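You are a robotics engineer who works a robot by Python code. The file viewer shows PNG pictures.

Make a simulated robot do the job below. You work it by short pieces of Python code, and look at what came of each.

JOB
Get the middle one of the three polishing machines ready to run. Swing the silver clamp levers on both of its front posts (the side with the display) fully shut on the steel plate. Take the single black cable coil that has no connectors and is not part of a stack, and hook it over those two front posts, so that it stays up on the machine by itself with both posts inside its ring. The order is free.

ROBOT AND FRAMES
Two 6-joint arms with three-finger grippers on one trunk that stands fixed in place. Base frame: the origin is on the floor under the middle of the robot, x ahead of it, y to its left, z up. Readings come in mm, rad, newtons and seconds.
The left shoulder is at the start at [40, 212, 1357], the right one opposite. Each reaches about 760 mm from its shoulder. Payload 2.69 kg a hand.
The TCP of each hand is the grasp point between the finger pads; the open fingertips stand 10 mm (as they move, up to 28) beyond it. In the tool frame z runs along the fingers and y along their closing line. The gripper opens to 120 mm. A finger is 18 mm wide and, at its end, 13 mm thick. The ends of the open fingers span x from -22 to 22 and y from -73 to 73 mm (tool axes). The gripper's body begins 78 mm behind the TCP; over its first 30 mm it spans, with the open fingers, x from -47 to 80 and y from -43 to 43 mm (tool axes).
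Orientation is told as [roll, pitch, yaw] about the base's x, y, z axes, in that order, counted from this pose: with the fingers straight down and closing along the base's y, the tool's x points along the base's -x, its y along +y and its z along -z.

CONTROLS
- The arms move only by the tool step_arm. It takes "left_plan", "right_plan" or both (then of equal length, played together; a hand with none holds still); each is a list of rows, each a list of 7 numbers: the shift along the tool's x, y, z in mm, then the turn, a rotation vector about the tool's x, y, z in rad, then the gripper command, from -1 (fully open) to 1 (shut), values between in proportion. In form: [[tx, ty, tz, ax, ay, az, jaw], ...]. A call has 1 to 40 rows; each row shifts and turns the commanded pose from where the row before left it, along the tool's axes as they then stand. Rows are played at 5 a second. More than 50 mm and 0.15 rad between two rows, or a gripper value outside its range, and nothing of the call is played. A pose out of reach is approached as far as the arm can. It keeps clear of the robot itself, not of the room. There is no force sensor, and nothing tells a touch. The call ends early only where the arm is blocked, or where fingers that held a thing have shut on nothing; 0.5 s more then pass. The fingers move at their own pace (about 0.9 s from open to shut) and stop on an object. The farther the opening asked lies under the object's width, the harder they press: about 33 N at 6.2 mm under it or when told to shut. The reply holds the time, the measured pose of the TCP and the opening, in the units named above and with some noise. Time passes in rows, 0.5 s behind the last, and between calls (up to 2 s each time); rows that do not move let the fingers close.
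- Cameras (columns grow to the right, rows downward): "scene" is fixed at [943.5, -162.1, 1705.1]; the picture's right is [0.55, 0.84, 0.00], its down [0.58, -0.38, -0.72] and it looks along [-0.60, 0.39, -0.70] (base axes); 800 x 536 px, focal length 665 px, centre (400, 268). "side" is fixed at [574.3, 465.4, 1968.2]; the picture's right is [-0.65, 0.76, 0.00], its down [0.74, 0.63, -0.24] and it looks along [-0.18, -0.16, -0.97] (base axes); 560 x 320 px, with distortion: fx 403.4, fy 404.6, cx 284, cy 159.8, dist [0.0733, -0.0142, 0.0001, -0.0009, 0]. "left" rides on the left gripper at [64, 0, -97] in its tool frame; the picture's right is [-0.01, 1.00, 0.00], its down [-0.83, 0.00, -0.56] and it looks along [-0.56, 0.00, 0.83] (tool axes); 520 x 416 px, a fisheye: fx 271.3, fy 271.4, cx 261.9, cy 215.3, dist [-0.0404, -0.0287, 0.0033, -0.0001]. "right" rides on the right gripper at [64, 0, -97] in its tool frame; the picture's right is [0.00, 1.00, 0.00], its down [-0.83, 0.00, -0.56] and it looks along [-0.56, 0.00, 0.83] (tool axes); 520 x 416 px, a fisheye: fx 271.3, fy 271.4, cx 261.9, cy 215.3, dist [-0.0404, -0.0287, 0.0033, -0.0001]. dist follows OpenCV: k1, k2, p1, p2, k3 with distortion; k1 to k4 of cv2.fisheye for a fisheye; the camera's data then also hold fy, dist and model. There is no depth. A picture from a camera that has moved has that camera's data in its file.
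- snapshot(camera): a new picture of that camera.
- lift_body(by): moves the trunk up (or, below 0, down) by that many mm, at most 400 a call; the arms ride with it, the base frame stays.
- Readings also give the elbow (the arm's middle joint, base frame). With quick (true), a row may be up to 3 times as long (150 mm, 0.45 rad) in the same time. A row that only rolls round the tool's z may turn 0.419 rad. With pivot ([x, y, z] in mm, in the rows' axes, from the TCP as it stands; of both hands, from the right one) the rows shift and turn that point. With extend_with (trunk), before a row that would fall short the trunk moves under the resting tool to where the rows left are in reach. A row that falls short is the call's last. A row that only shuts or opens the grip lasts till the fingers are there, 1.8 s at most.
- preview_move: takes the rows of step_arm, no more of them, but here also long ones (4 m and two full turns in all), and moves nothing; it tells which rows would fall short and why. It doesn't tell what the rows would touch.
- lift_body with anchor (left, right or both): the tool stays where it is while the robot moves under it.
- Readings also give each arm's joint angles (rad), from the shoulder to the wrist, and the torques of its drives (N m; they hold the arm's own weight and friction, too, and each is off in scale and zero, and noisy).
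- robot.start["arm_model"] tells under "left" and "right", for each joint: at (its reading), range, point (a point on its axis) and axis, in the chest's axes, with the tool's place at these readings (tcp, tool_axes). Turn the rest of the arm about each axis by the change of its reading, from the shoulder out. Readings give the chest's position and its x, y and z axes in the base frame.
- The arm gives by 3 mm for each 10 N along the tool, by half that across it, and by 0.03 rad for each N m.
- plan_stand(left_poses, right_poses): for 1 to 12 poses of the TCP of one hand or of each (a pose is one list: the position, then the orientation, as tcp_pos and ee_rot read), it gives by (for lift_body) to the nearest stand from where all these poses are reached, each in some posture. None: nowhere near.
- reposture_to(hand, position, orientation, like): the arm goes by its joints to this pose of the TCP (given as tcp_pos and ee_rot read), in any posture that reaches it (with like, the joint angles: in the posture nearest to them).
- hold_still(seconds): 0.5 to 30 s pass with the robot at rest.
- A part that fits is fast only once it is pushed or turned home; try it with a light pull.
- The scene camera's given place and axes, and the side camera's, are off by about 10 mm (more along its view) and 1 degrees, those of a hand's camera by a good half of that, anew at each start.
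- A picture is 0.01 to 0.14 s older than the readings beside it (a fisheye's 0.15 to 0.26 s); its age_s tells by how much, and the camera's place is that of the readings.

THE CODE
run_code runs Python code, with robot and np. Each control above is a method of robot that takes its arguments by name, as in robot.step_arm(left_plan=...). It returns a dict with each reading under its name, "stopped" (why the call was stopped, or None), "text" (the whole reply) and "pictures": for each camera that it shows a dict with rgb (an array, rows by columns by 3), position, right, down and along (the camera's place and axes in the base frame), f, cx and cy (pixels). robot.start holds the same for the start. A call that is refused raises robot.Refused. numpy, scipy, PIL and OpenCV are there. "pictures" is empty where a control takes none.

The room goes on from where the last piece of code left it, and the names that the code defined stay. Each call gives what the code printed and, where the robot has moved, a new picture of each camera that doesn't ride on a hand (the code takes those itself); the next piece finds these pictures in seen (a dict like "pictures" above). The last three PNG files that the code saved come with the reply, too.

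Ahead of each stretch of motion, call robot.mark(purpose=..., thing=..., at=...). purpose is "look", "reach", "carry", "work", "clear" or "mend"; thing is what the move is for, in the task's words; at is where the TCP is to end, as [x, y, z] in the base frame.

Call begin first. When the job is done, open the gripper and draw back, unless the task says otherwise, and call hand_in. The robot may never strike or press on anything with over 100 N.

Request:
begin()

```text
The code runs in /workdir/runs/start0.
time_s: 0.0
left_tcp_pos: [207.1, 711.9, 1171.4]
left_ee_rot: [0.0, 0.001, 0.001]
left_finger_gap: 119.9
left_joint angles: [-0.529, 1.796, 0.0, 0.536, 2.135, -1.478, -1.002]
left_joint torques: [4.62, 15.39, 0.07, -2.49, 0.08, 0.14, 0.02]
left_elbow: [98.9, 498.9, 1397.6]
right_tcp_pos: [553.2, -211.6, 1136.4]
right_ee_rot: [0.0, 0.003, 0.0]
right_finger_gap: 119.9
right_joint angles: [1.215, 0.0, 0.0, 0.794, 0.0, -2.011, 0.0]
right_joint torques: [15.62, 0.45, 0.44, 4.92, 0.12, 0.12, 0.13]
right_elbow: [325.5, -213.3, 1280.1]
trunk travel left (down, up): [-483.0, 14.0]
chest position: [-0.3, 0.9, 1356.6]
chest axes: [[1.0, 0.0, -0.0002], [0.0, 1.0, -0.0003], [0.0002, 0.0003, 1.0]]
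at 0 s; pictures: scene, side
```

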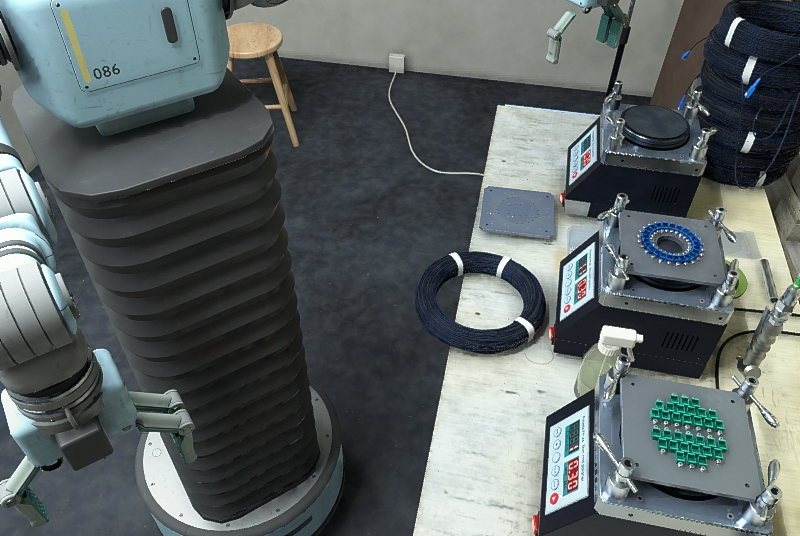

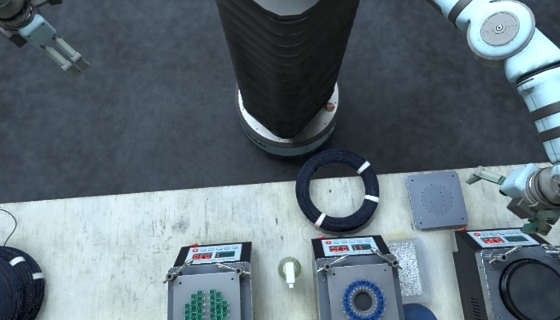

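```python
import numpy as np, cv2, json
from PIL import Image
S=robot.start
print(S.keys())
for k,p in S['pictures'].items():
    print(k,{a:(b if a!='rgb' else b.shape) for a,b in p.items()})
print(S['arm_model'])
def crop(rgb,box,scale,name):
    x0,y0,x1,y1=box
    im=Image.fromarray(rgb[y0:y1,x0:x1]).resize((int((x1-x0)*scale),int((y1-y0)*scale)),Image.LANCZOS)
    im.save(name)
crop(S['pictures']['scene']['rgb'],(530,170,780,390),5,'a.png')
crop(S['pictures']['side']['rgb'],(280,130,440,320),6,'b.png')
```

```text
dict_keys(['stopped', 'text', 'time_s', 'left_tcp_pos', 'left_ee_rot', 'left_finger_gap', 'left_joint angles', 'left_joint torques', 'left_elbow', 'right_tcp_pos', 'right_ee_rot', 'right_finger_gap', 'right_joint angles', 'right_joint torques', 'right_elbow', 'trunk travel left (down, up)', 'chest position', 'chest axes', 'pictures', 'arm_model'])
scene {'position': array([ 943.5, -162.1, 1705.1]), 'right': array([0.5488, 0.8359, 0.    ]), 'down': array([ 0.5814, -0.3817, -0.7186]), 'along': array([-0.6007,  0.3944, -0.6955]), 'f': 664.7, 'cx': 400.0, 'cy': 268.0, 'age_s': 0.048, 'rgb': (536, 800, 3)}
right {'position': array([ 488.3, -211.2, 1232.2]), 'right': array([-3.8e-03,  1.0e+00,  4.0e-04]), 'down': array([0.8316, 0.003 , 0.5554]), 'along': array([ 0.5554,  0.0025, -0.8316]), 'f': 271.3, 'cx': 261.9, 'cy': 215.3, 'fy': 271.4, 'dist': array([-0.0404, -0.0287,  0.0033, -0.0001]), 'model': 'fisheye', 'age_s': 0.221, 'rgb': (416, 520, 3)}
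left {'position': array([ 144.8,  713.3, 1268.5]), 'right': array([4.7e-03, 1.0e+00, 6.0e-04]), 'down': array([ 0.8307, -0.0041,  0.5567]), 'along': array([ 0.5567, -0.002 , -0.8307]), 'f': 271.3, 'cx': 261.9, 'cy': 215.3, 'fy': 271.4, 'dist': array([-0.0404, -0.0287,  0.0033, -0.0001]), 'model': 'fisheye', 'age_s': 0.217, 'rgb': (416, 520, 3)}
side {'position': array([ 574.3,  465.4, 1968.2]), 'right': array([-0.6527,  0.7576,  0.    ]), 'down': array([ 0.7351,  0.6334, -0.2417]), 'along': array([-0.1831, -0.1577, -0.9704]), 'f': 403.4, 'cx': 284.0, 'cy': 159.8, 'fy': 404.6, 'dist': array([ 0.0733, -0.0142,  0.0001, -0.0009,  0.    ]), 'model': 'radial', 'age_s': 0.053, 'rgb': (320, 560, 3)}
{'left': {'at': [-0.52883, 1.79594, 0.0, 0.53547, 2.13471, -1.47812, -1.00147], 'range': [[-1.15192, 2.96706], [-0.40143, 2.56563], [0.0, 0.0], [0.03491, 2.51327], [-2.86234, 2.86234], [-2.00713, 2.00713], [-3.00197, 3.00197]], 'point': [[39.8, 147.0, 0.1], [39.8, 211.7, 0.2], [49.7, 297.4, 17.1], [96.7, 497.4, 42.8], [118.8, 575.3, 50.6], [206.1, 711.4, 35.7], [206.2, 711.5, -19.3]], 'axis': [[0.0, -1.0, -0.0003], [0.8635, 0.0001, -0.5044], [0.0, 0.0, 0.0], [-0.4917, 0.2235, -0.8416], [-0.5375, -0.8383, 0.0913], [0.8418, -0.5397, -0.0001], [-0.0006, -0.0011, 1.0]], 'slides': [False, False, False, False, False, False, False], 'tcp': [206.3, 711.7, -184.7], 'tool_axes': [[-1.0, 0.0008, -0.0006], [0.0008, 1.0, 0.0011], [0.0006, 0.0011, -1.0]]}, 'right': {'at': [1.21527, 0.0, 0.0, 0.79395, 0.0, -2.0101, 0.0], 'range': [[-1.15192, 2.96706], [-0.40143, 2.56563], [0.0, 0.0], [0.03491, 2.51327], [-2.86234, 2.86234], [-2.00713, 2.00713], [-3.00197, 3.00197]], 'point': [[39.8, -147.8, 0.1], [39.8, -212.4, 0.0], [122.2, -212.4, -30.6], [324.2, -212.4, -75.9], [405.2, -212.4, -68.6], [552.3, -212.5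, 0.4], [552.2, -212.4, -54.6]], 'axis': [[0.0, -1.0, -0.0003], [-0.3479, 0.0003, -0.9375], [0.0, 0.0, 0.0], [0.0, -1.0, -0.0003], [0.9053, -0.0001, 0.4247], [0.0, -1.0, -0.0003], [-0.0005, 0.0003, -1.0]], 'slides': [False, False, False, False, False, False, False], 'tcp': [552.1, -212.4, -220.0], 'tool_axes': [[-1.0, 0.0001, 0.0005], [0.0001, 1.0, 0.0003], [-0.0005, 0.0003, -1.0]]}}
at 0 s; pictures: a.png, b.png
```

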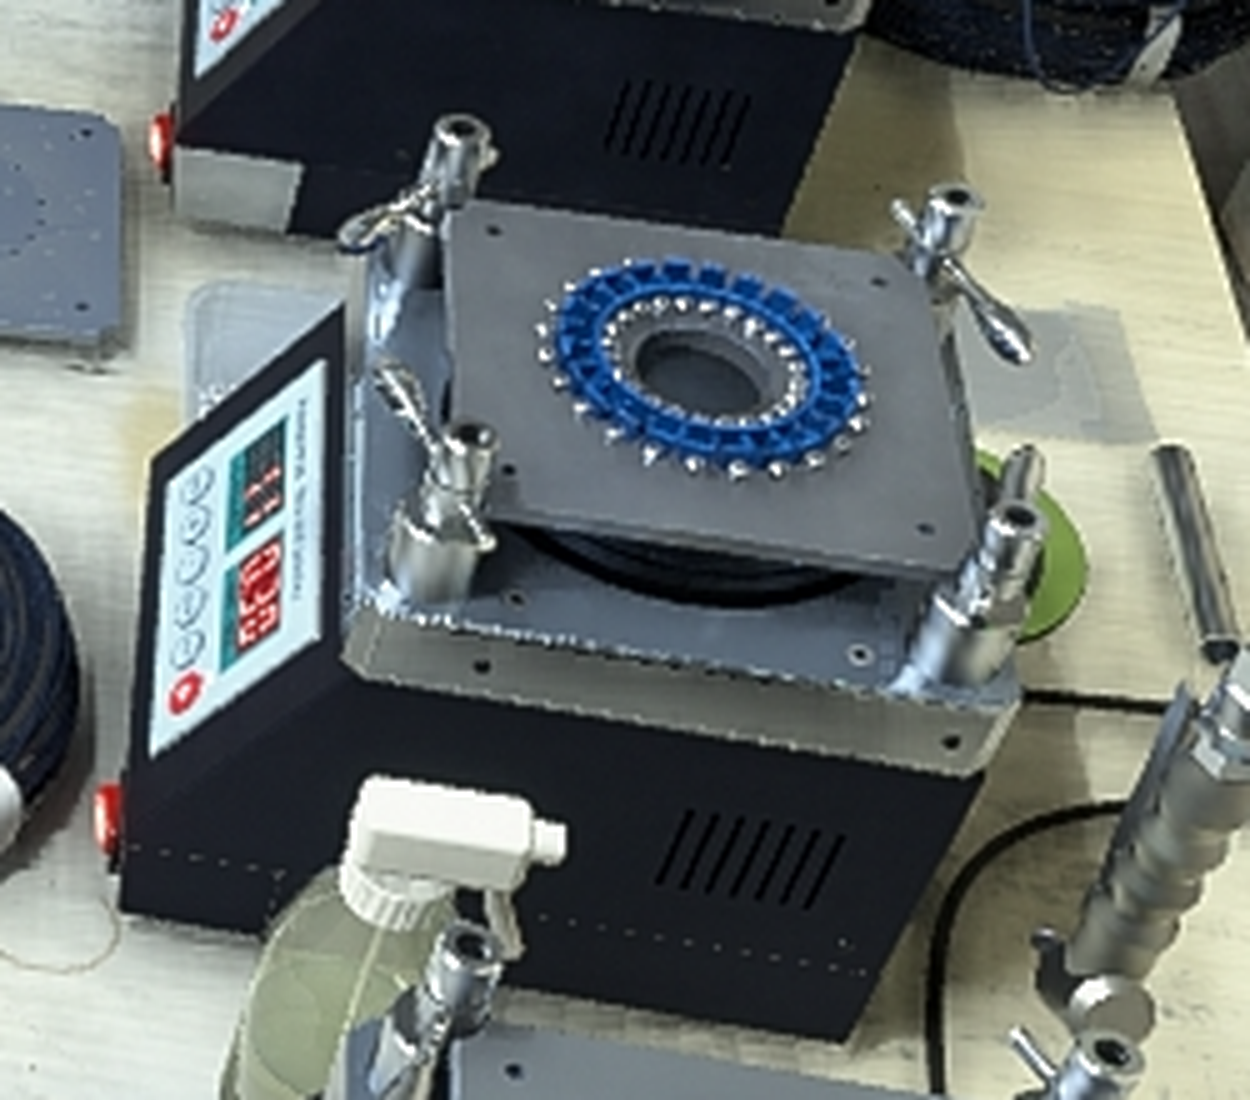

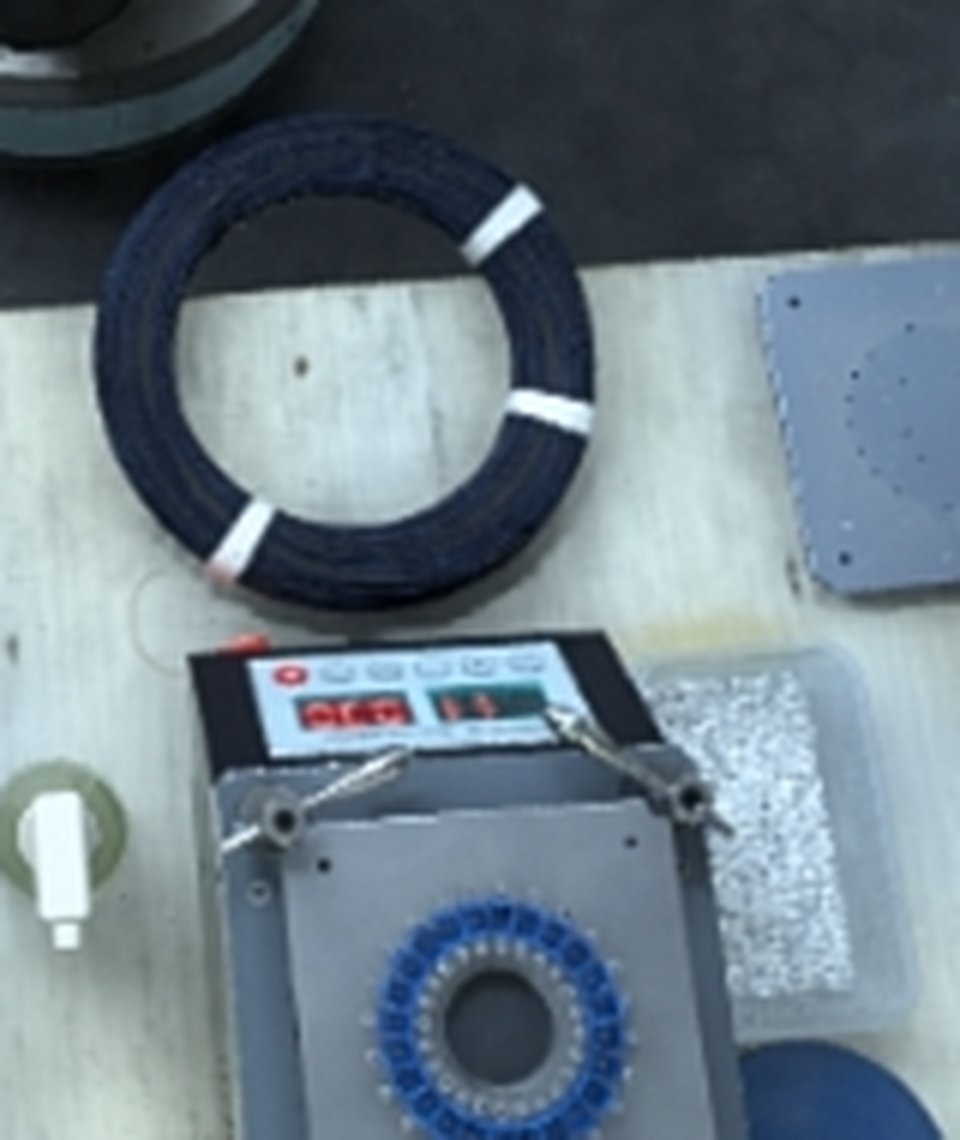

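```python
P=S['pictures']
Image.fromarray(np.hstack([P['left']['rgb'],P['right']['rgb']])).resize((1820,728),Image.LANCZOS).save('a.png')
crop(P['scene']['rgb'],(520,320,800,536),5,'b.png')
crop(P['side']['rgb'],(140,200,560,320),4,'c.png')
```

```text
at 0 s; pictures: a.png, b.png, c.png
```

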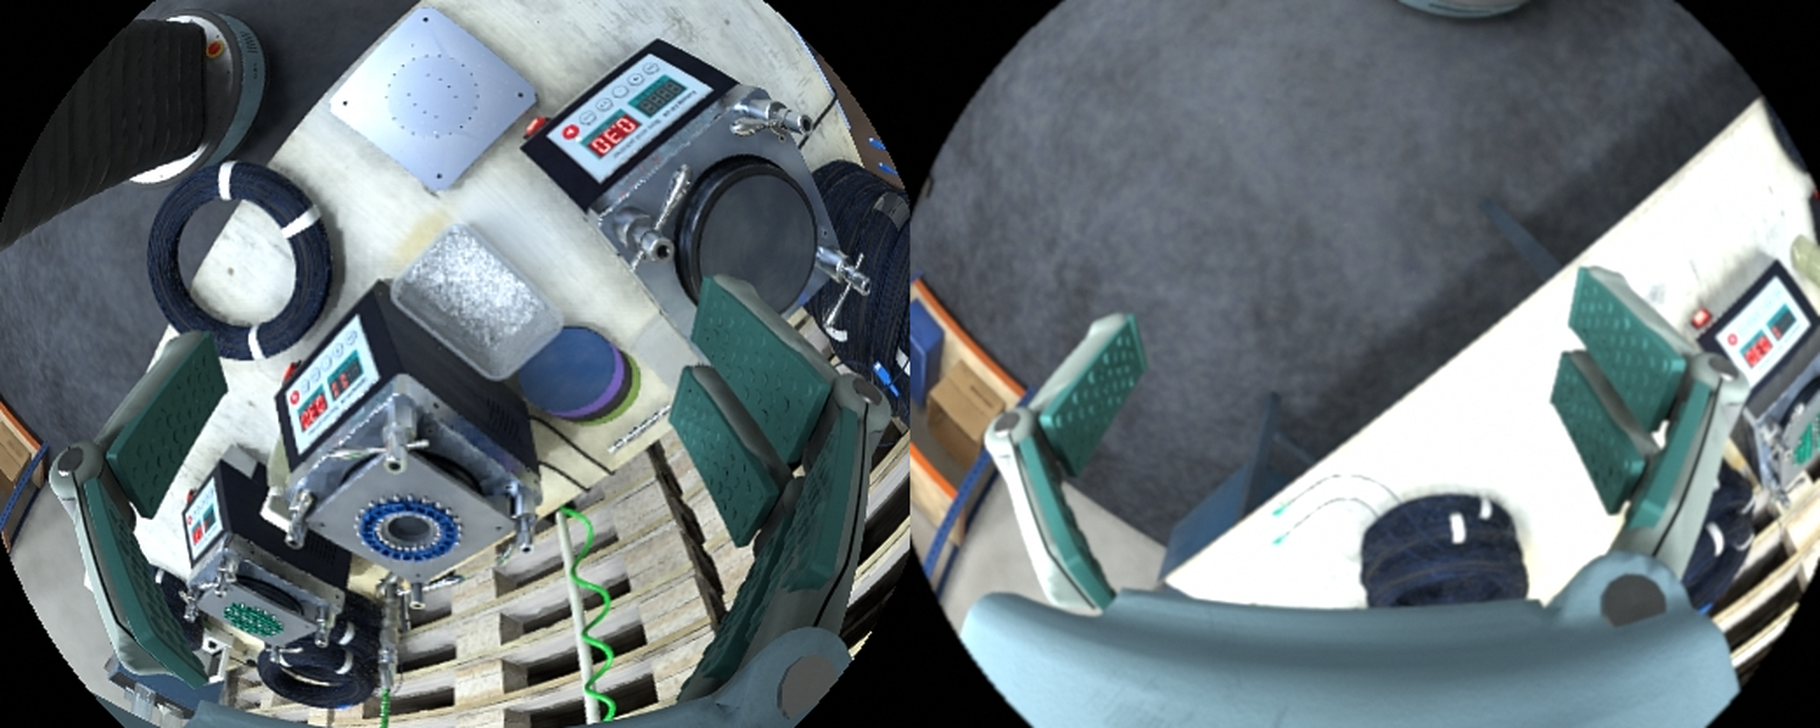

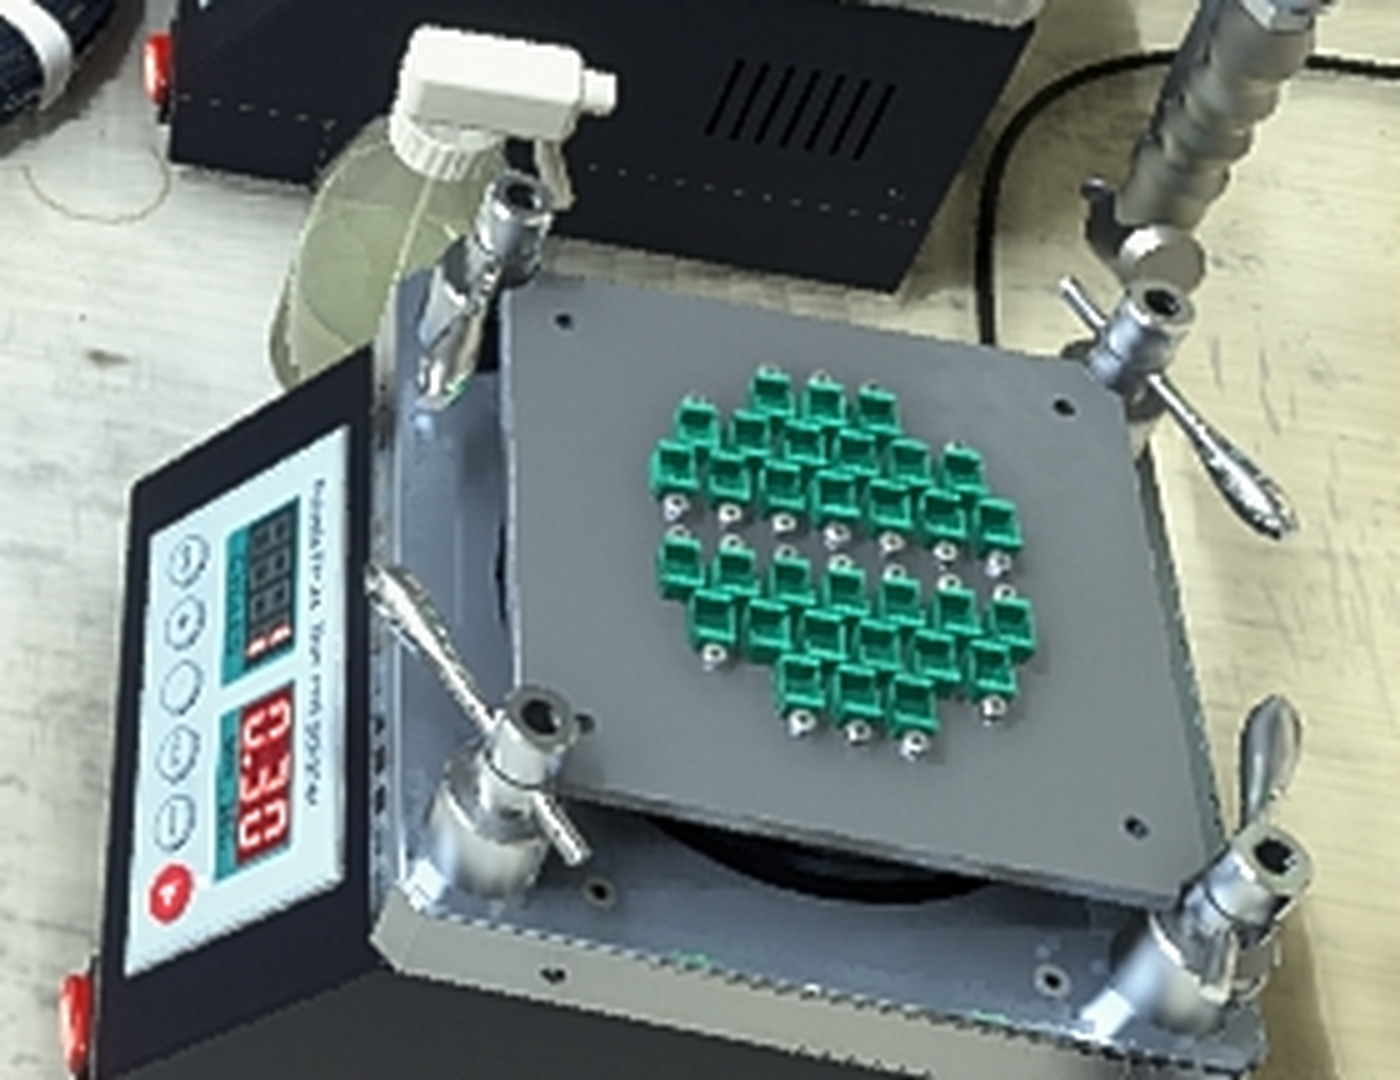

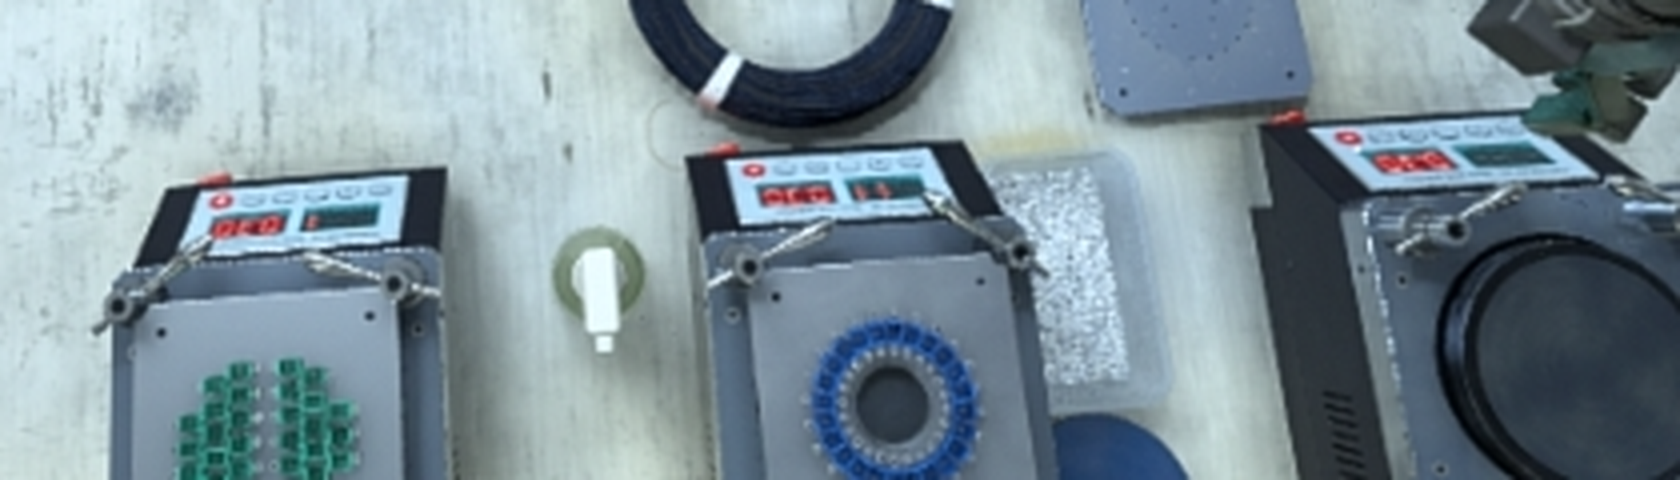

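```python
def snap(cam,n=1):
    ims=[]
    for i in range(n):
        r=robot.snapshot(camera=cam); p=r['pictures'][cam]; ims.append(p['rgb'].astype(float))
    p=dict(p); p['rgb']=np.clip(np.mean(ims,0),0,255).astype(np.uint8); p['read']={k:v for k,v in r.items() if k not in('pictures',)}
    return p
def Kof(p): return np.array([[p['f'],0,p['cx']],[0,p.get('fy',p['f']),p['cy']],[0,0,1.]])
def Rof(p): return np.array([p['right'],p['down'],p['along']]).T
def ray(p,uv):
    uv=np.array(uv,float).reshape(1,1,2); m=p.get('model')
    if m=='fisheye': n=cv2.fisheye.undistortPoints(uv,Kof(p),np.array(p['dist'],float))[0,0]
    elif m=='radial': n=cv2.undistortPoints(uv,Kof(p),np.array(p['dist'],float))[0,0]
    else: n=np.array([(uv[0,0,0]-p['cx'])/p['f'],(uv[0,0,1]-p['cy'])/p['f']])
    d=Rof(p)@np.array([n[0],n[1],1]); return np.array(p['position'],float),d/np.linalg.norm(d)
def proj(p,X):
    X=np.atleast_2d(np.array(X,float)); c=(X-p['position'])@Rof(p); m=p.get('model')
    if m=='fisheye':
        r=np.hypot(c[:,0],c[:,1])+1e-12; th=np.arctan2(r,c[:,2]); k=p['dist']
        td=th*(1+k[0]*th**2+k[1]*th**4+k[2]*th**6+k[3]*th**8)
        return np.stack([p['f']*td*c[:,0]/r+p['cx'],p['fy']*td*c[:,1]/r+p['cy']],1)
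    if m=='radial': return cv2.projectPoints(c,np.zeros(3),np.zeros(3),Kof(p),np.array(p['dist'],float))[0][:,0]
    return np.stack([p['f']*c[:,0]/c[:,2]+p['cx'],p['f']*c[:,1]/c[:,2]+p['cy']],1)
def tri(obs):
    A=np.zeros((3,3));b=np.zeros(3);rs=[ray(p,uv) for p,uv in obs]
    for o,d in rs:
        M=np.eye(3)-np.outer(d,d);A+=M;b+=M@o
    X=np.linalg.solve(A,b)
    return X,[round(float(np.linalg.norm(np.cross(X-o,d))),1) for o,d in rs]
def onz(p,uv,z):
    o,d=ray(p,uv); return o+d*(z-o[2])/d[2]
sc0=snap('scene',6); sd0=snap('side',6); lf0=snap('left',6)
print(sc0['read']['time_s'],lf0['read']['time_s'])
crop(sc0['rgb'],(585,180,665,300),10,'a.png')
crop(sd0['rgb'],(310,235,410,290),12,'b.png')
crop(lf0['rgb'],(150,200,320,360),7,'c.png')
```

```text
Traceback (most recent call last):
  File "code3", line 33, in <module>
    print(sc0['read']['time_s'],lf0['read']['time_s'])
          ~~~~~~~~~~~^^^^^^^^^^
KeyError: 'time_s'
at 0 s; pictures: none, as the robot has not moved
```

```python
print(sc0['read'])
crop(sc0['rgb'],(585,180,665,300),10,'a.png')
crop(sd0['rgb'],(310,235,410,290),12,'b.png')
crop(lf0['rgb'],(150,200,320,360),7,'c.png')
```

```text
{'stopped': None, 'text': 'taken', 'taken': ''}
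at 0 s; pictures: a.png, b.png, c.png
```

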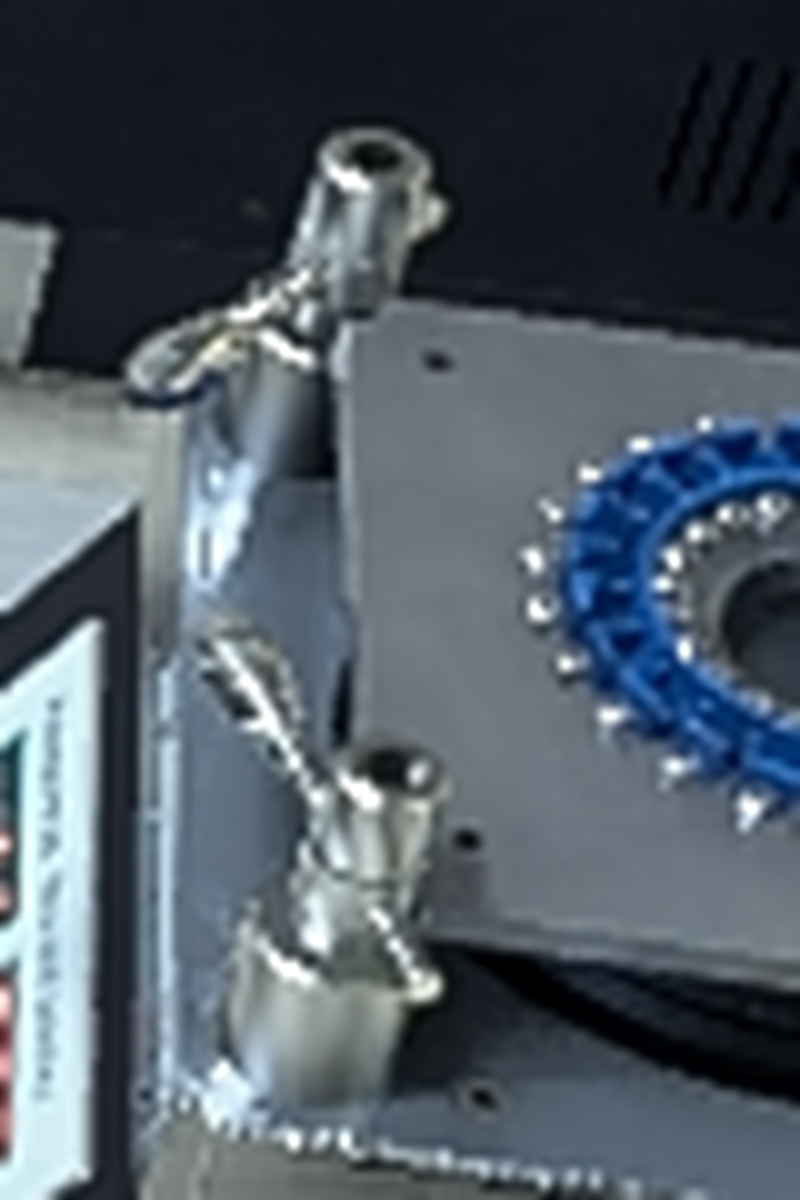

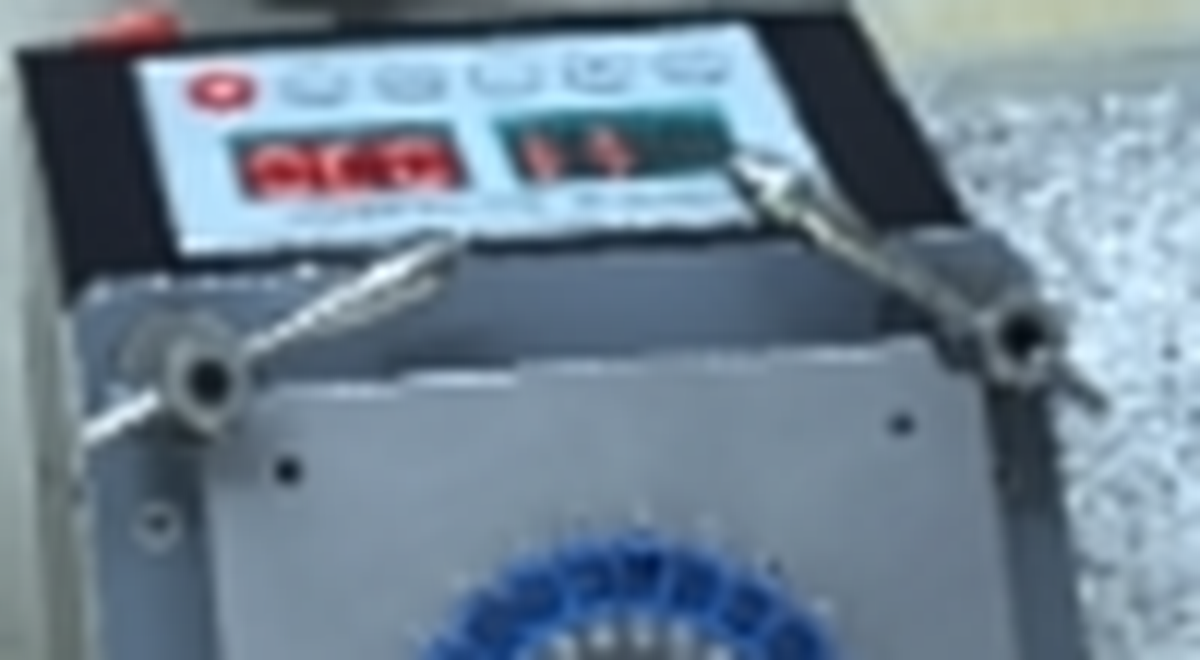

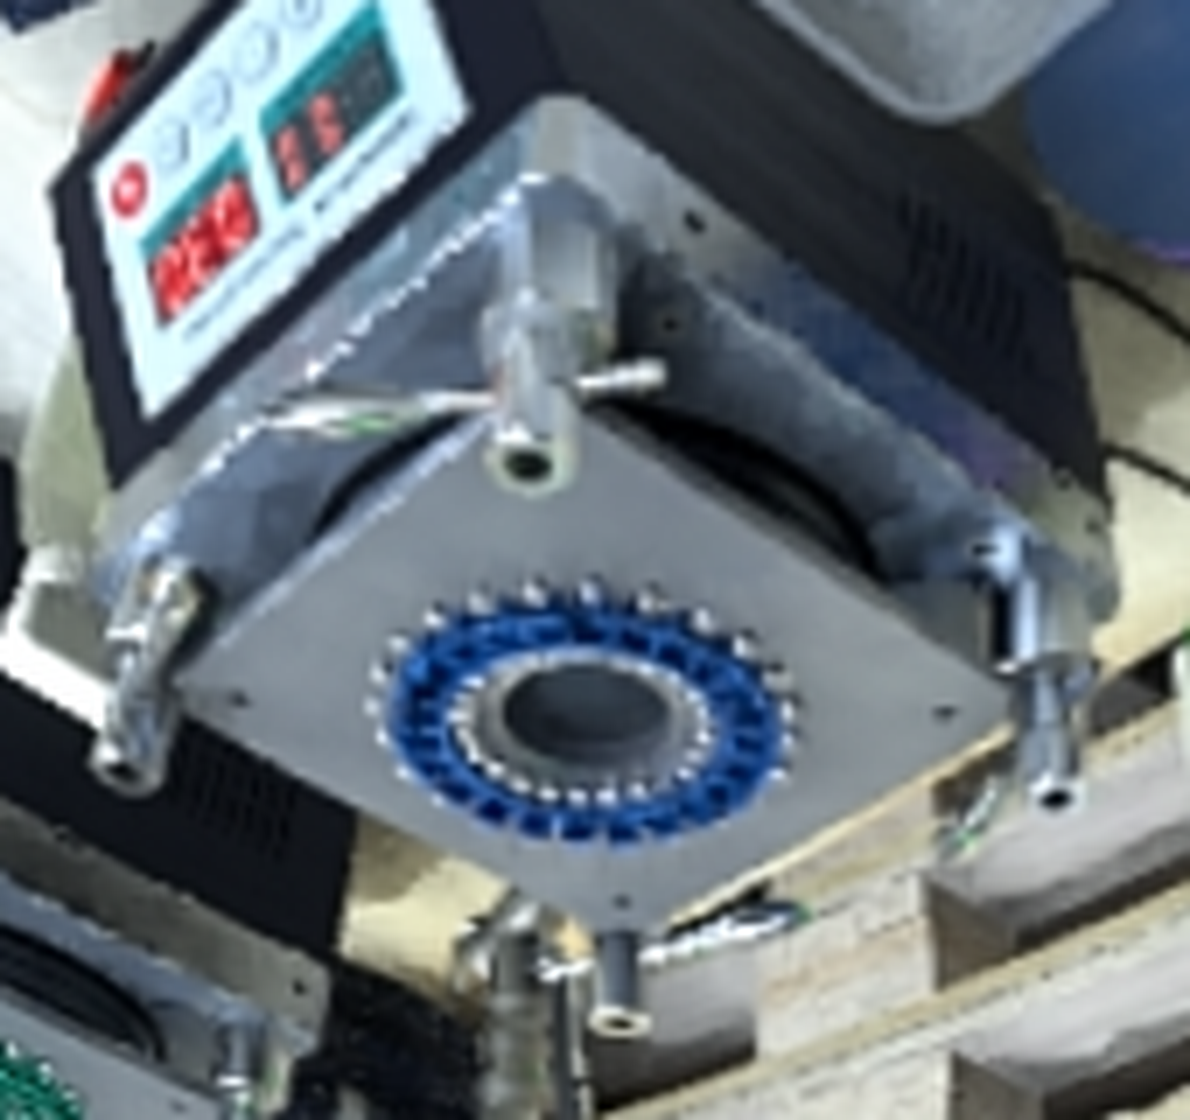

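```python
np.set_printoptions(precision=1,suppress=True)
pts={
'A':[(sc0,(624.2,256.8)),(sd0,(327.25,266.75)),(lf0,(167.1,309.7))],
'B':[(sc0,(622.5,195.7)),(sd0,(395.2,262.9)),(lf0,(225.3,266.1))],
'tipA':[(sc0,(606.3,242.8)),(sd0,(348.5,255.4))],
'tipB':[(sc0,(598.5,218.5)),(sd0,(370.8,247.9)),(lf0,(188.3,260))],
'tailA':[(sc0,(627.8,278.7)),(sd0,(317.1,271.4))],
'tailB':[(sc0,(629,200.5)),(sd0,(401.9,268.75)),(lf0,(245,253.3))],
'hA':[(sc0,(631.7,264)),(sd0,(334,274.2)),(lf0,(183.6,300))],
'hB':[(sc0,(628.6,216.1)),(sd0,(385.2,270.3))],
'C':[(sc0,(721,209.6)),(lf0,(300.7,313.9))],
'D':[(sc0,(734,273.4)),(lf0,(238.6,345.7))],
'hC':[(sc0,(705.6,226.2)),(lf0,(285,301.7))],
'hD':[(sc0,(715,275.4)),(lf0,(239,329))],
'red':[(sc0,(567,308.6)),(sd0,(328.4,242.6)),(lf0,(168.3,227.1))],
}
for k,o in pts.items(): print(k,*tri(o), tri(o[:2])[0])
crop(sc0['rgb'],(400,170,600,380),6,'a.png')
crop(sd0['rgb'],(280,135,480,245),7,'b.png')
crop(lf0['rgb'],(70,0,320,220),5,'c.png')
```

```text
A [ 513.9  545.3 1004.9] [9.6, 6.2, 3.7] [ 512.   545.1 1001.3]
B [ 404.   658.8 1002.7] [9.4, 6.2, 3.9] [ 402.9  657.4 1001.6]
tipA [457.7 569.  977.9] [7.6, 7.6] [457.7 569.  977.9]
tipB [411.5 599.6 983.8] [9.6, 5.6, 4.6] [410.3 597.6 983.3]
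tailA [534.8 536.  977.6] [7.3, 7.3] [534.8 536.  977.6]
tailB [401.  684.4 979.3] [8.4, 5.1, 4.4] [400.4 682.  979.2]
hA [515.3 570.1 978.3] [10.0, 5.9, 4.4] [513.1 570.1 973.7]
hB [427.2 655.3 974.2] [7.6, 7.6] [427.2 655.3 974.2]
C [ 513.9  771.5 1003.3] [7.0, 7.0] [ 513.9  771.5 1003.3]
D [ 624.4  659.9 1004.1] [8.0, 8.0] [ 624.4  659.9 1004.1]
hC [512.7 746.6 976.9] [6.9, 6.9] [512.7 746.6 976.9]
hD [599.6 661.  978.4] [8.1, 8.1] [599.6 661.  978.4]
red [453.6 520.8 845. ] [9.9, 7.1, 2.9] [451.4 521.2 841. ]
at 0 s; pictures: a.png, b.png, c.png
```

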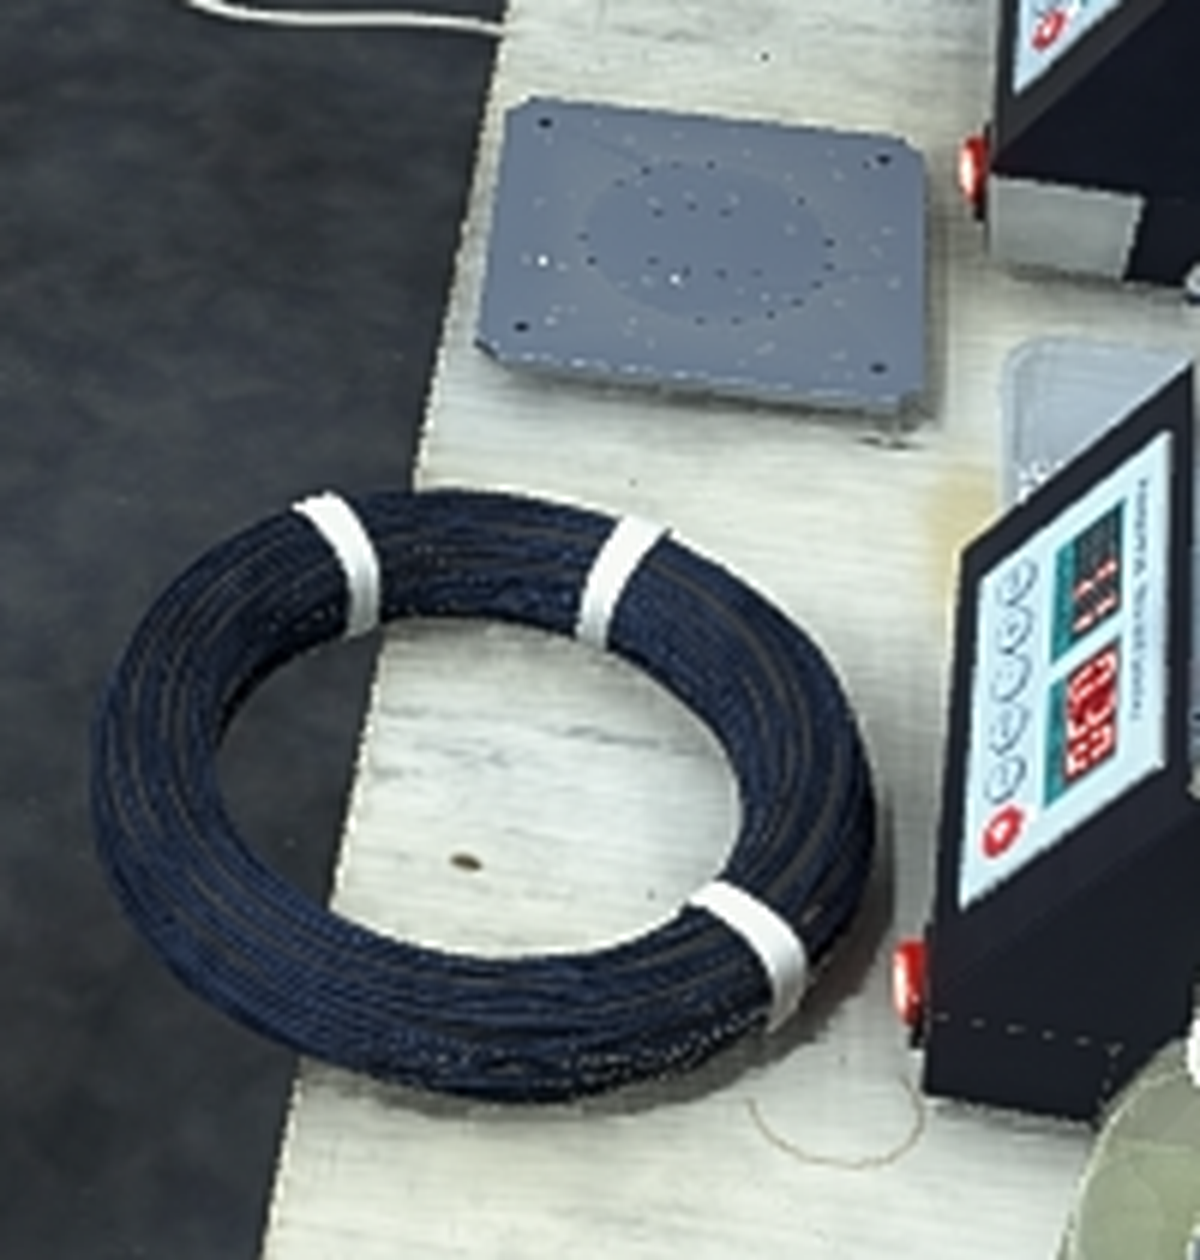

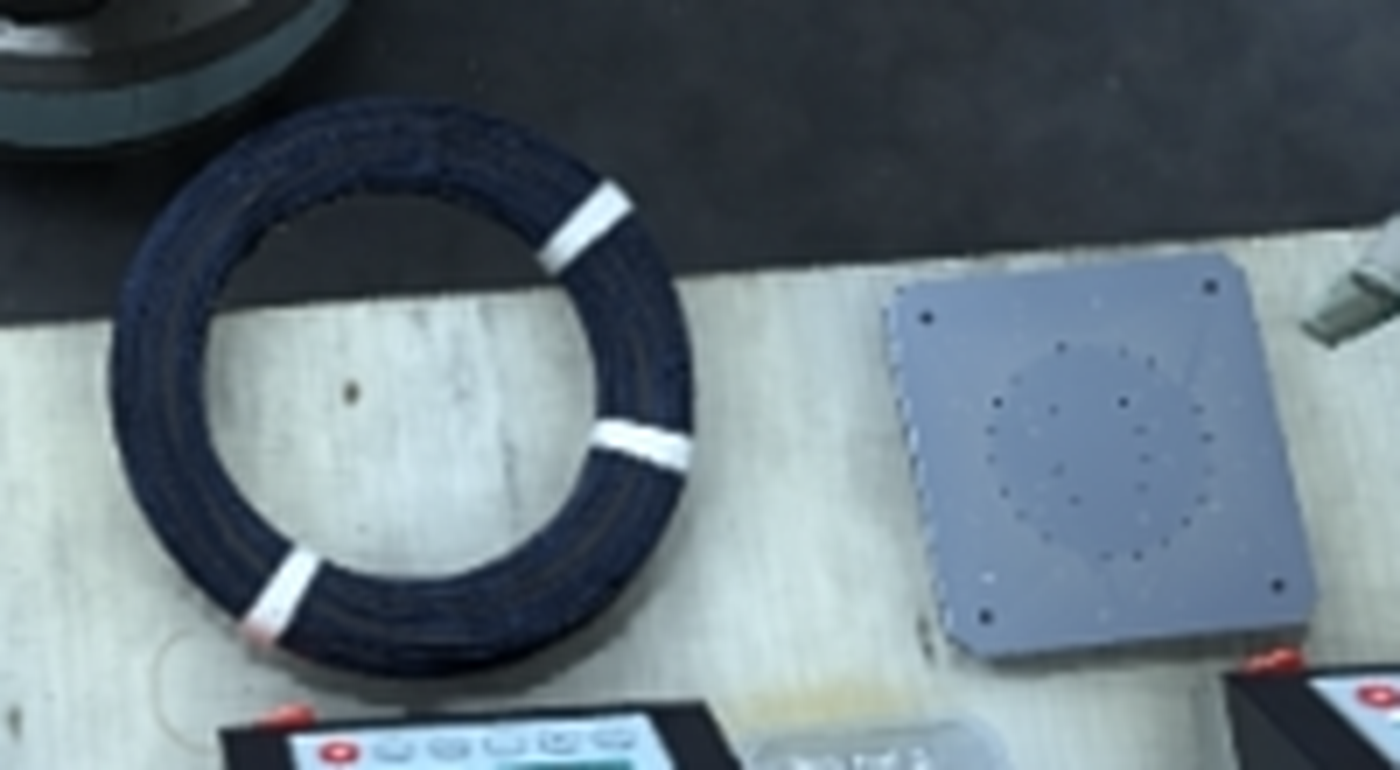

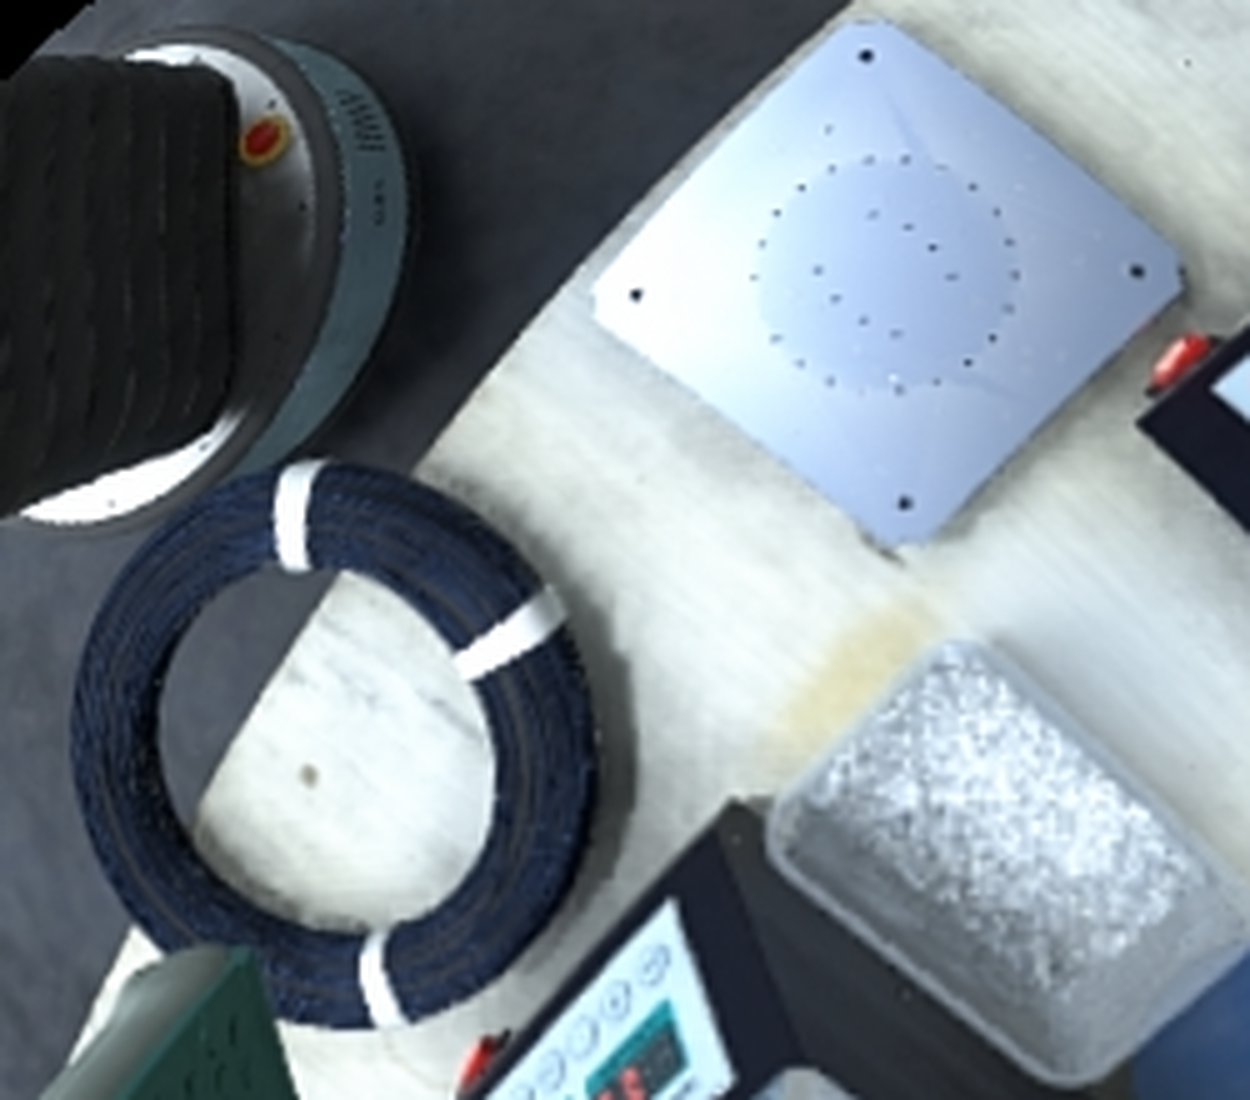

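```python
from scipy.optimize import least_squares
from scipy.spatial.transform import Rotation as Rot
pics={'sc0':sc0,'sd0':sd0,'lf0':lf0}
camof={'sc0':'scene','sd0':'side','lf0':'left'}
OBS={
'A':{'sc0':(624.2,256.8),'sd0':(327.25,266.75),'lf0':(167.1,309.7)},
'B':{'sc0':(622.5,195.7),'sd0':(395.2,262.9),'lf0':(225.3,266.1)},
'tipA':{'sc0':(606.3,242.8),'sd0':(348.5,255.4)},
'tipB':{'sc0':(598.5,218.5),'sd0':(370.8,247.9),'lf0':(188.3,260)},
'tailA':{'sc0':(627.8,278.7),'sd0':(317.1,271.4)},
'tailB':{'sc0':(629,200.5),'sd0':(401.9,268.75),'lf0':(245,253.3)},
'hA':{'sc0':(631.7,264),'sd0':(334,274.2),'lf0':(183.6,300)},
'hB':{'sc0':(628.6,216.1),'sd0':(385.2,270.3)},
'C':{'sc0':(721,209.6),'lf0':(300.7,313.9)},
'D':{'sc0':(734,273.4),'lf0':(238.6,345.7)},
'hC':{'sc0':(705.6,226.2),'lf0':(285,301.7)},
'hD':{'sc0':(715,275.4),'lf0':(239,329)},
'red':{'sc0':(567,308.6),'sd0':(328.4,242.6),'lf0':(168.3,227.1)},
'p1':{'sd0':(412.3,180.4),'sc0':(486.8,224.5),'lf0':(197.2,58.8)},
'p2':{'sd0':(452.9,176),'sc0':(490.8,190.3),'lf0':(243.2,11)},
'p3':{'sd0':(462.4,218.6),'sc0':(547.2,196.7),'lf0':(297.2,54.2)},
'p4':{'sd0':(420.9,222.9),'sc0':(546.3,231.3),'lf0':(251,100.4)},
'knot':{'sd0':(330.1,191),'sc0':(477.5,313.5),'lf0':(131.8,154.8)},
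'g1':{'sc0':(622.6,358.6),'sd0':(238.75,271.25)},
'g2':{'sc0':(628.2,463.4),'sd0':(169.5,276.25)},
'g3':{'sc0':(632.6,383.8),'sd0':(232.5,279)},
'g4':{'sc0':(637.2,464.4),'sd0':(180.25,283)},
}
CAMS=['scene','side','left']
SIG={'scene':[8,8,14,.012,.012,.012],'side':[8,8,14,.012,.012,.012],'left':[4,4,5,.008,.008,.008]}
CORR={c:np.zeros(6) for c in CAMS}
def corr(p,c):
    q=dict(p); R=Rof(p); U,_,Vt=np.linalg.svd(R); R=U@Vt
    q['position']=np.array(p['position'])+R@c[:3]; R2=R@Rot.from_rotvec(c[3:]).as_matrix()
    q['right'],q['down'],q['along']=R2.T; return q
def cp(n): return corr(pics[n],CORR[camof[n]])
def ba(extra=None,verbose=True):
    global PT
    names=list(OBS)
    X0=[tri([(cp(n),uv) for n,uv in OBS[k].items()])[0] for k in names]
    x0=np.r_[np.concatenate([CORR[c]/SIG[c] for c in CAMS]),np.ravel(X0)]
    nc=6*len(CAMS)
    def f(x):
        C={c:x[6*i:6*i+6]*SIG[c] for i,c in enumerate(CAMS)}
        Q={n:corr(pics[n],C[camof[n]]) for n in pics}
        X=x[nc:].reshape(-1,3); r=[x[:nc]]
        for k,Xk in zip(names,X):
            for n,uv in OBS[k].items():
                r.append((proj(Q[n],Xk)[0]-uv)/(1.2 if k[:2] in('ti','ta') else 0.5))
        if extra: r.append(extra(dict(zip(names,X)),Q))
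        return np.concatenate(r)
    s=least_squares(f,x0,loss='soft_l1')
    for i,c in enumerate(CAMS): CORR[c]=s.x[6*i:6*i+6]*SIG[c]
    PT=dict(zip(names,s.x[nc:].reshape(-1,3)))
    cov=np.linalg.inv(s.jac.T@s.jac); sd=np.sqrt(np.diag(cov))[nc:].reshape(-1,3)
    if verbose:
        for c in CAMS: print(c,CORR[c][:3],np.degrees(CORR[c][3:]).round(2).tolist())
        for i,k in enumerate(names): print(k,PT[k],sd[i],{n:round(float(np.linalg.norm(proj(cp(n),PT[k])[0]-uv)),1) for n,uv in OBS[k].items()})
ba()
```

```text
scene [ 4.8 -0.4 -5.3] [-0.01, 0.14, -0.27]
side [ 5.8 -4.9 -7.9] [0.25, -0.1, 0.07]
left [-1.1 -0.1  2.3] [0.45, 0.07, 0.52]
A [ 510.1  548.  1004. ] [5.8 4.7 5.9] {'sc0': 0.2, 'sd0': 0.1, 'lf0': 0.3}
B [ 400.3  661.4 1004.1] [5.3 4.5 5.8] {'sc0': 0.1, 'sd0': 0.2, 'lf0': 0.1}
tipA [455.9 572.1 980.8] [6.1 5.4 7.1] {'sc0': 0.1, 'sd0': 0.1}
tipB [407.6 602.8 984.6] [5.6 4.8 6.1] {'sc0': 0.3, 'sd0': 0.8, 'lf0': 0.8}
tailA [533.5 538.8 980.8] [6.3 5.5 7. ] {'sc0': 0.2, 'sd0': 0.3}
tailB [397.7 687.1 980.9] [5.6 4.8 6.3] {'sc0': 0.4, 'sd0': 0.9, 'lf0': 0.3}
hA [511.9 572.6 977.6] [5.9 4.7 6.1] {'sc0': 0.1, 'sd0': 0.2, 'lf0': 0.1}
hB [425.2 658.7 977.4] [5.7 4.8 6.4] {'sc0': 0.0, 'sd0': 0.0}
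C [ 516.4  774.1 1003.1] [6.  5.  6.2] {'sc0': 0.0, 'lf0': 0.0}
D [ 626.3  662.4 1002.8] [6.5 4.9 6.2] {'sc0': 0.0, 'lf0': 0.1}
hC [514.8 749.5 976.6] [6.  5.  6.3] {'sc0': 0.1, 'lf0': 0.1}
hD [601.1 663.8 977. ] [6.4 5.  6.3] {'sc0': 0.2, 'lf0': 0.3}
red [449.8 523.6 844.2] [6.2 5.1 7.1] {'sc0': 0.1, 'sd0': 0.1, 'lf0': 0.1}
p1 [136.2 601.7 778.5] [6.2 5.3 8.3] {'sd0': 0.0, 'sc0': 0.0, 'lf0': 0.0}
p2 [ 47.4 684.4 779.5] [6.6 5.5 9. ] {'sd0': 0.0, 'sc0': 0.2, 'lf0': 0.1}
p3 [134.2 777.  778.9] [6.3 5.8 9.1] {'sd0': 0.1, 'sc0': 0.2, 'lf0': 0.2}
p4 [222.3 695.1 778. ] [6.  5.4 8.4] {'sd0': 0.1, 'sc0': 0.0, 'lf0': 0.0}
knot [318.8 435.3 762.5] [6.3 5.6 7.9] {'sd0': 0.0, 'sc0': 0.0, 'lf0': 0.0}
g1 [ 649.6  397.5 1003.1] [6.7 5.4 6. ] {'sc0': 0.3, 'sd0': 1.2}
g2 [ 762.3  285.9 1004.1] [7.6 6.1 6.5] {'sc0': 0.1, 'sd0': 0.2}
g3 [675.7 397.4 976.8] [7.  5.5 6.3] {'sc0': 0.1, 'sd0': 0.3}
g4 [762.2 310.8 977.5] [7.7 6.1 6.6] {'sc0': 0.1, 'sd0': 0.3}
at 0 s; pictures: none, as the robot has not moved
```

```python
def rect(p,z,c,half,res=0.5,yaw=0):
    n=int(2*half/res); g=(np.arange(n)+.5)*res-half
    fw=np.array([np.cos(yaw),np.sin(yaw)]); lf=np.array([-np.sin(yaw),np.cos(yaw)])
    I,J=np.meshgrid(g,g,indexing='ij')
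    XY=np.array(c)[:2]-I[...,None]*fw-J[...,None]*lf
    X=np.concatenate([XY,np.full((n,n,1),z)],2).reshape(-1,3)
    uv=proj(p,X).reshape(n,n,2).astype(np.float32)-0.5
    return cv2.remap(p['rgb'],uv[...,0],uv[...,1],cv2.INTER_CUBIC)
ims=[rect(cp(n),781,(310,455),150,0.5,np.radians(44.3)) for n in ('sc0','sd0','lf0')]
for im in ims:
    for r in (85,125): cv2.circle(im,(300,300),r*2,(255,0,0),1)
Image.fromarray(np.hstack(ims)).save('a.png')
M=(PT['A']+PT['B'])/2
ims=[rect(cp(n),982,M,130,0.4,np.radians(44.3)) for n in ('sc0','sd0','lf0')]
Image.fromarray(np.hstack(ims)).save('b.png')
```

```text
at 0 s; pictures: a.png, b.png
```

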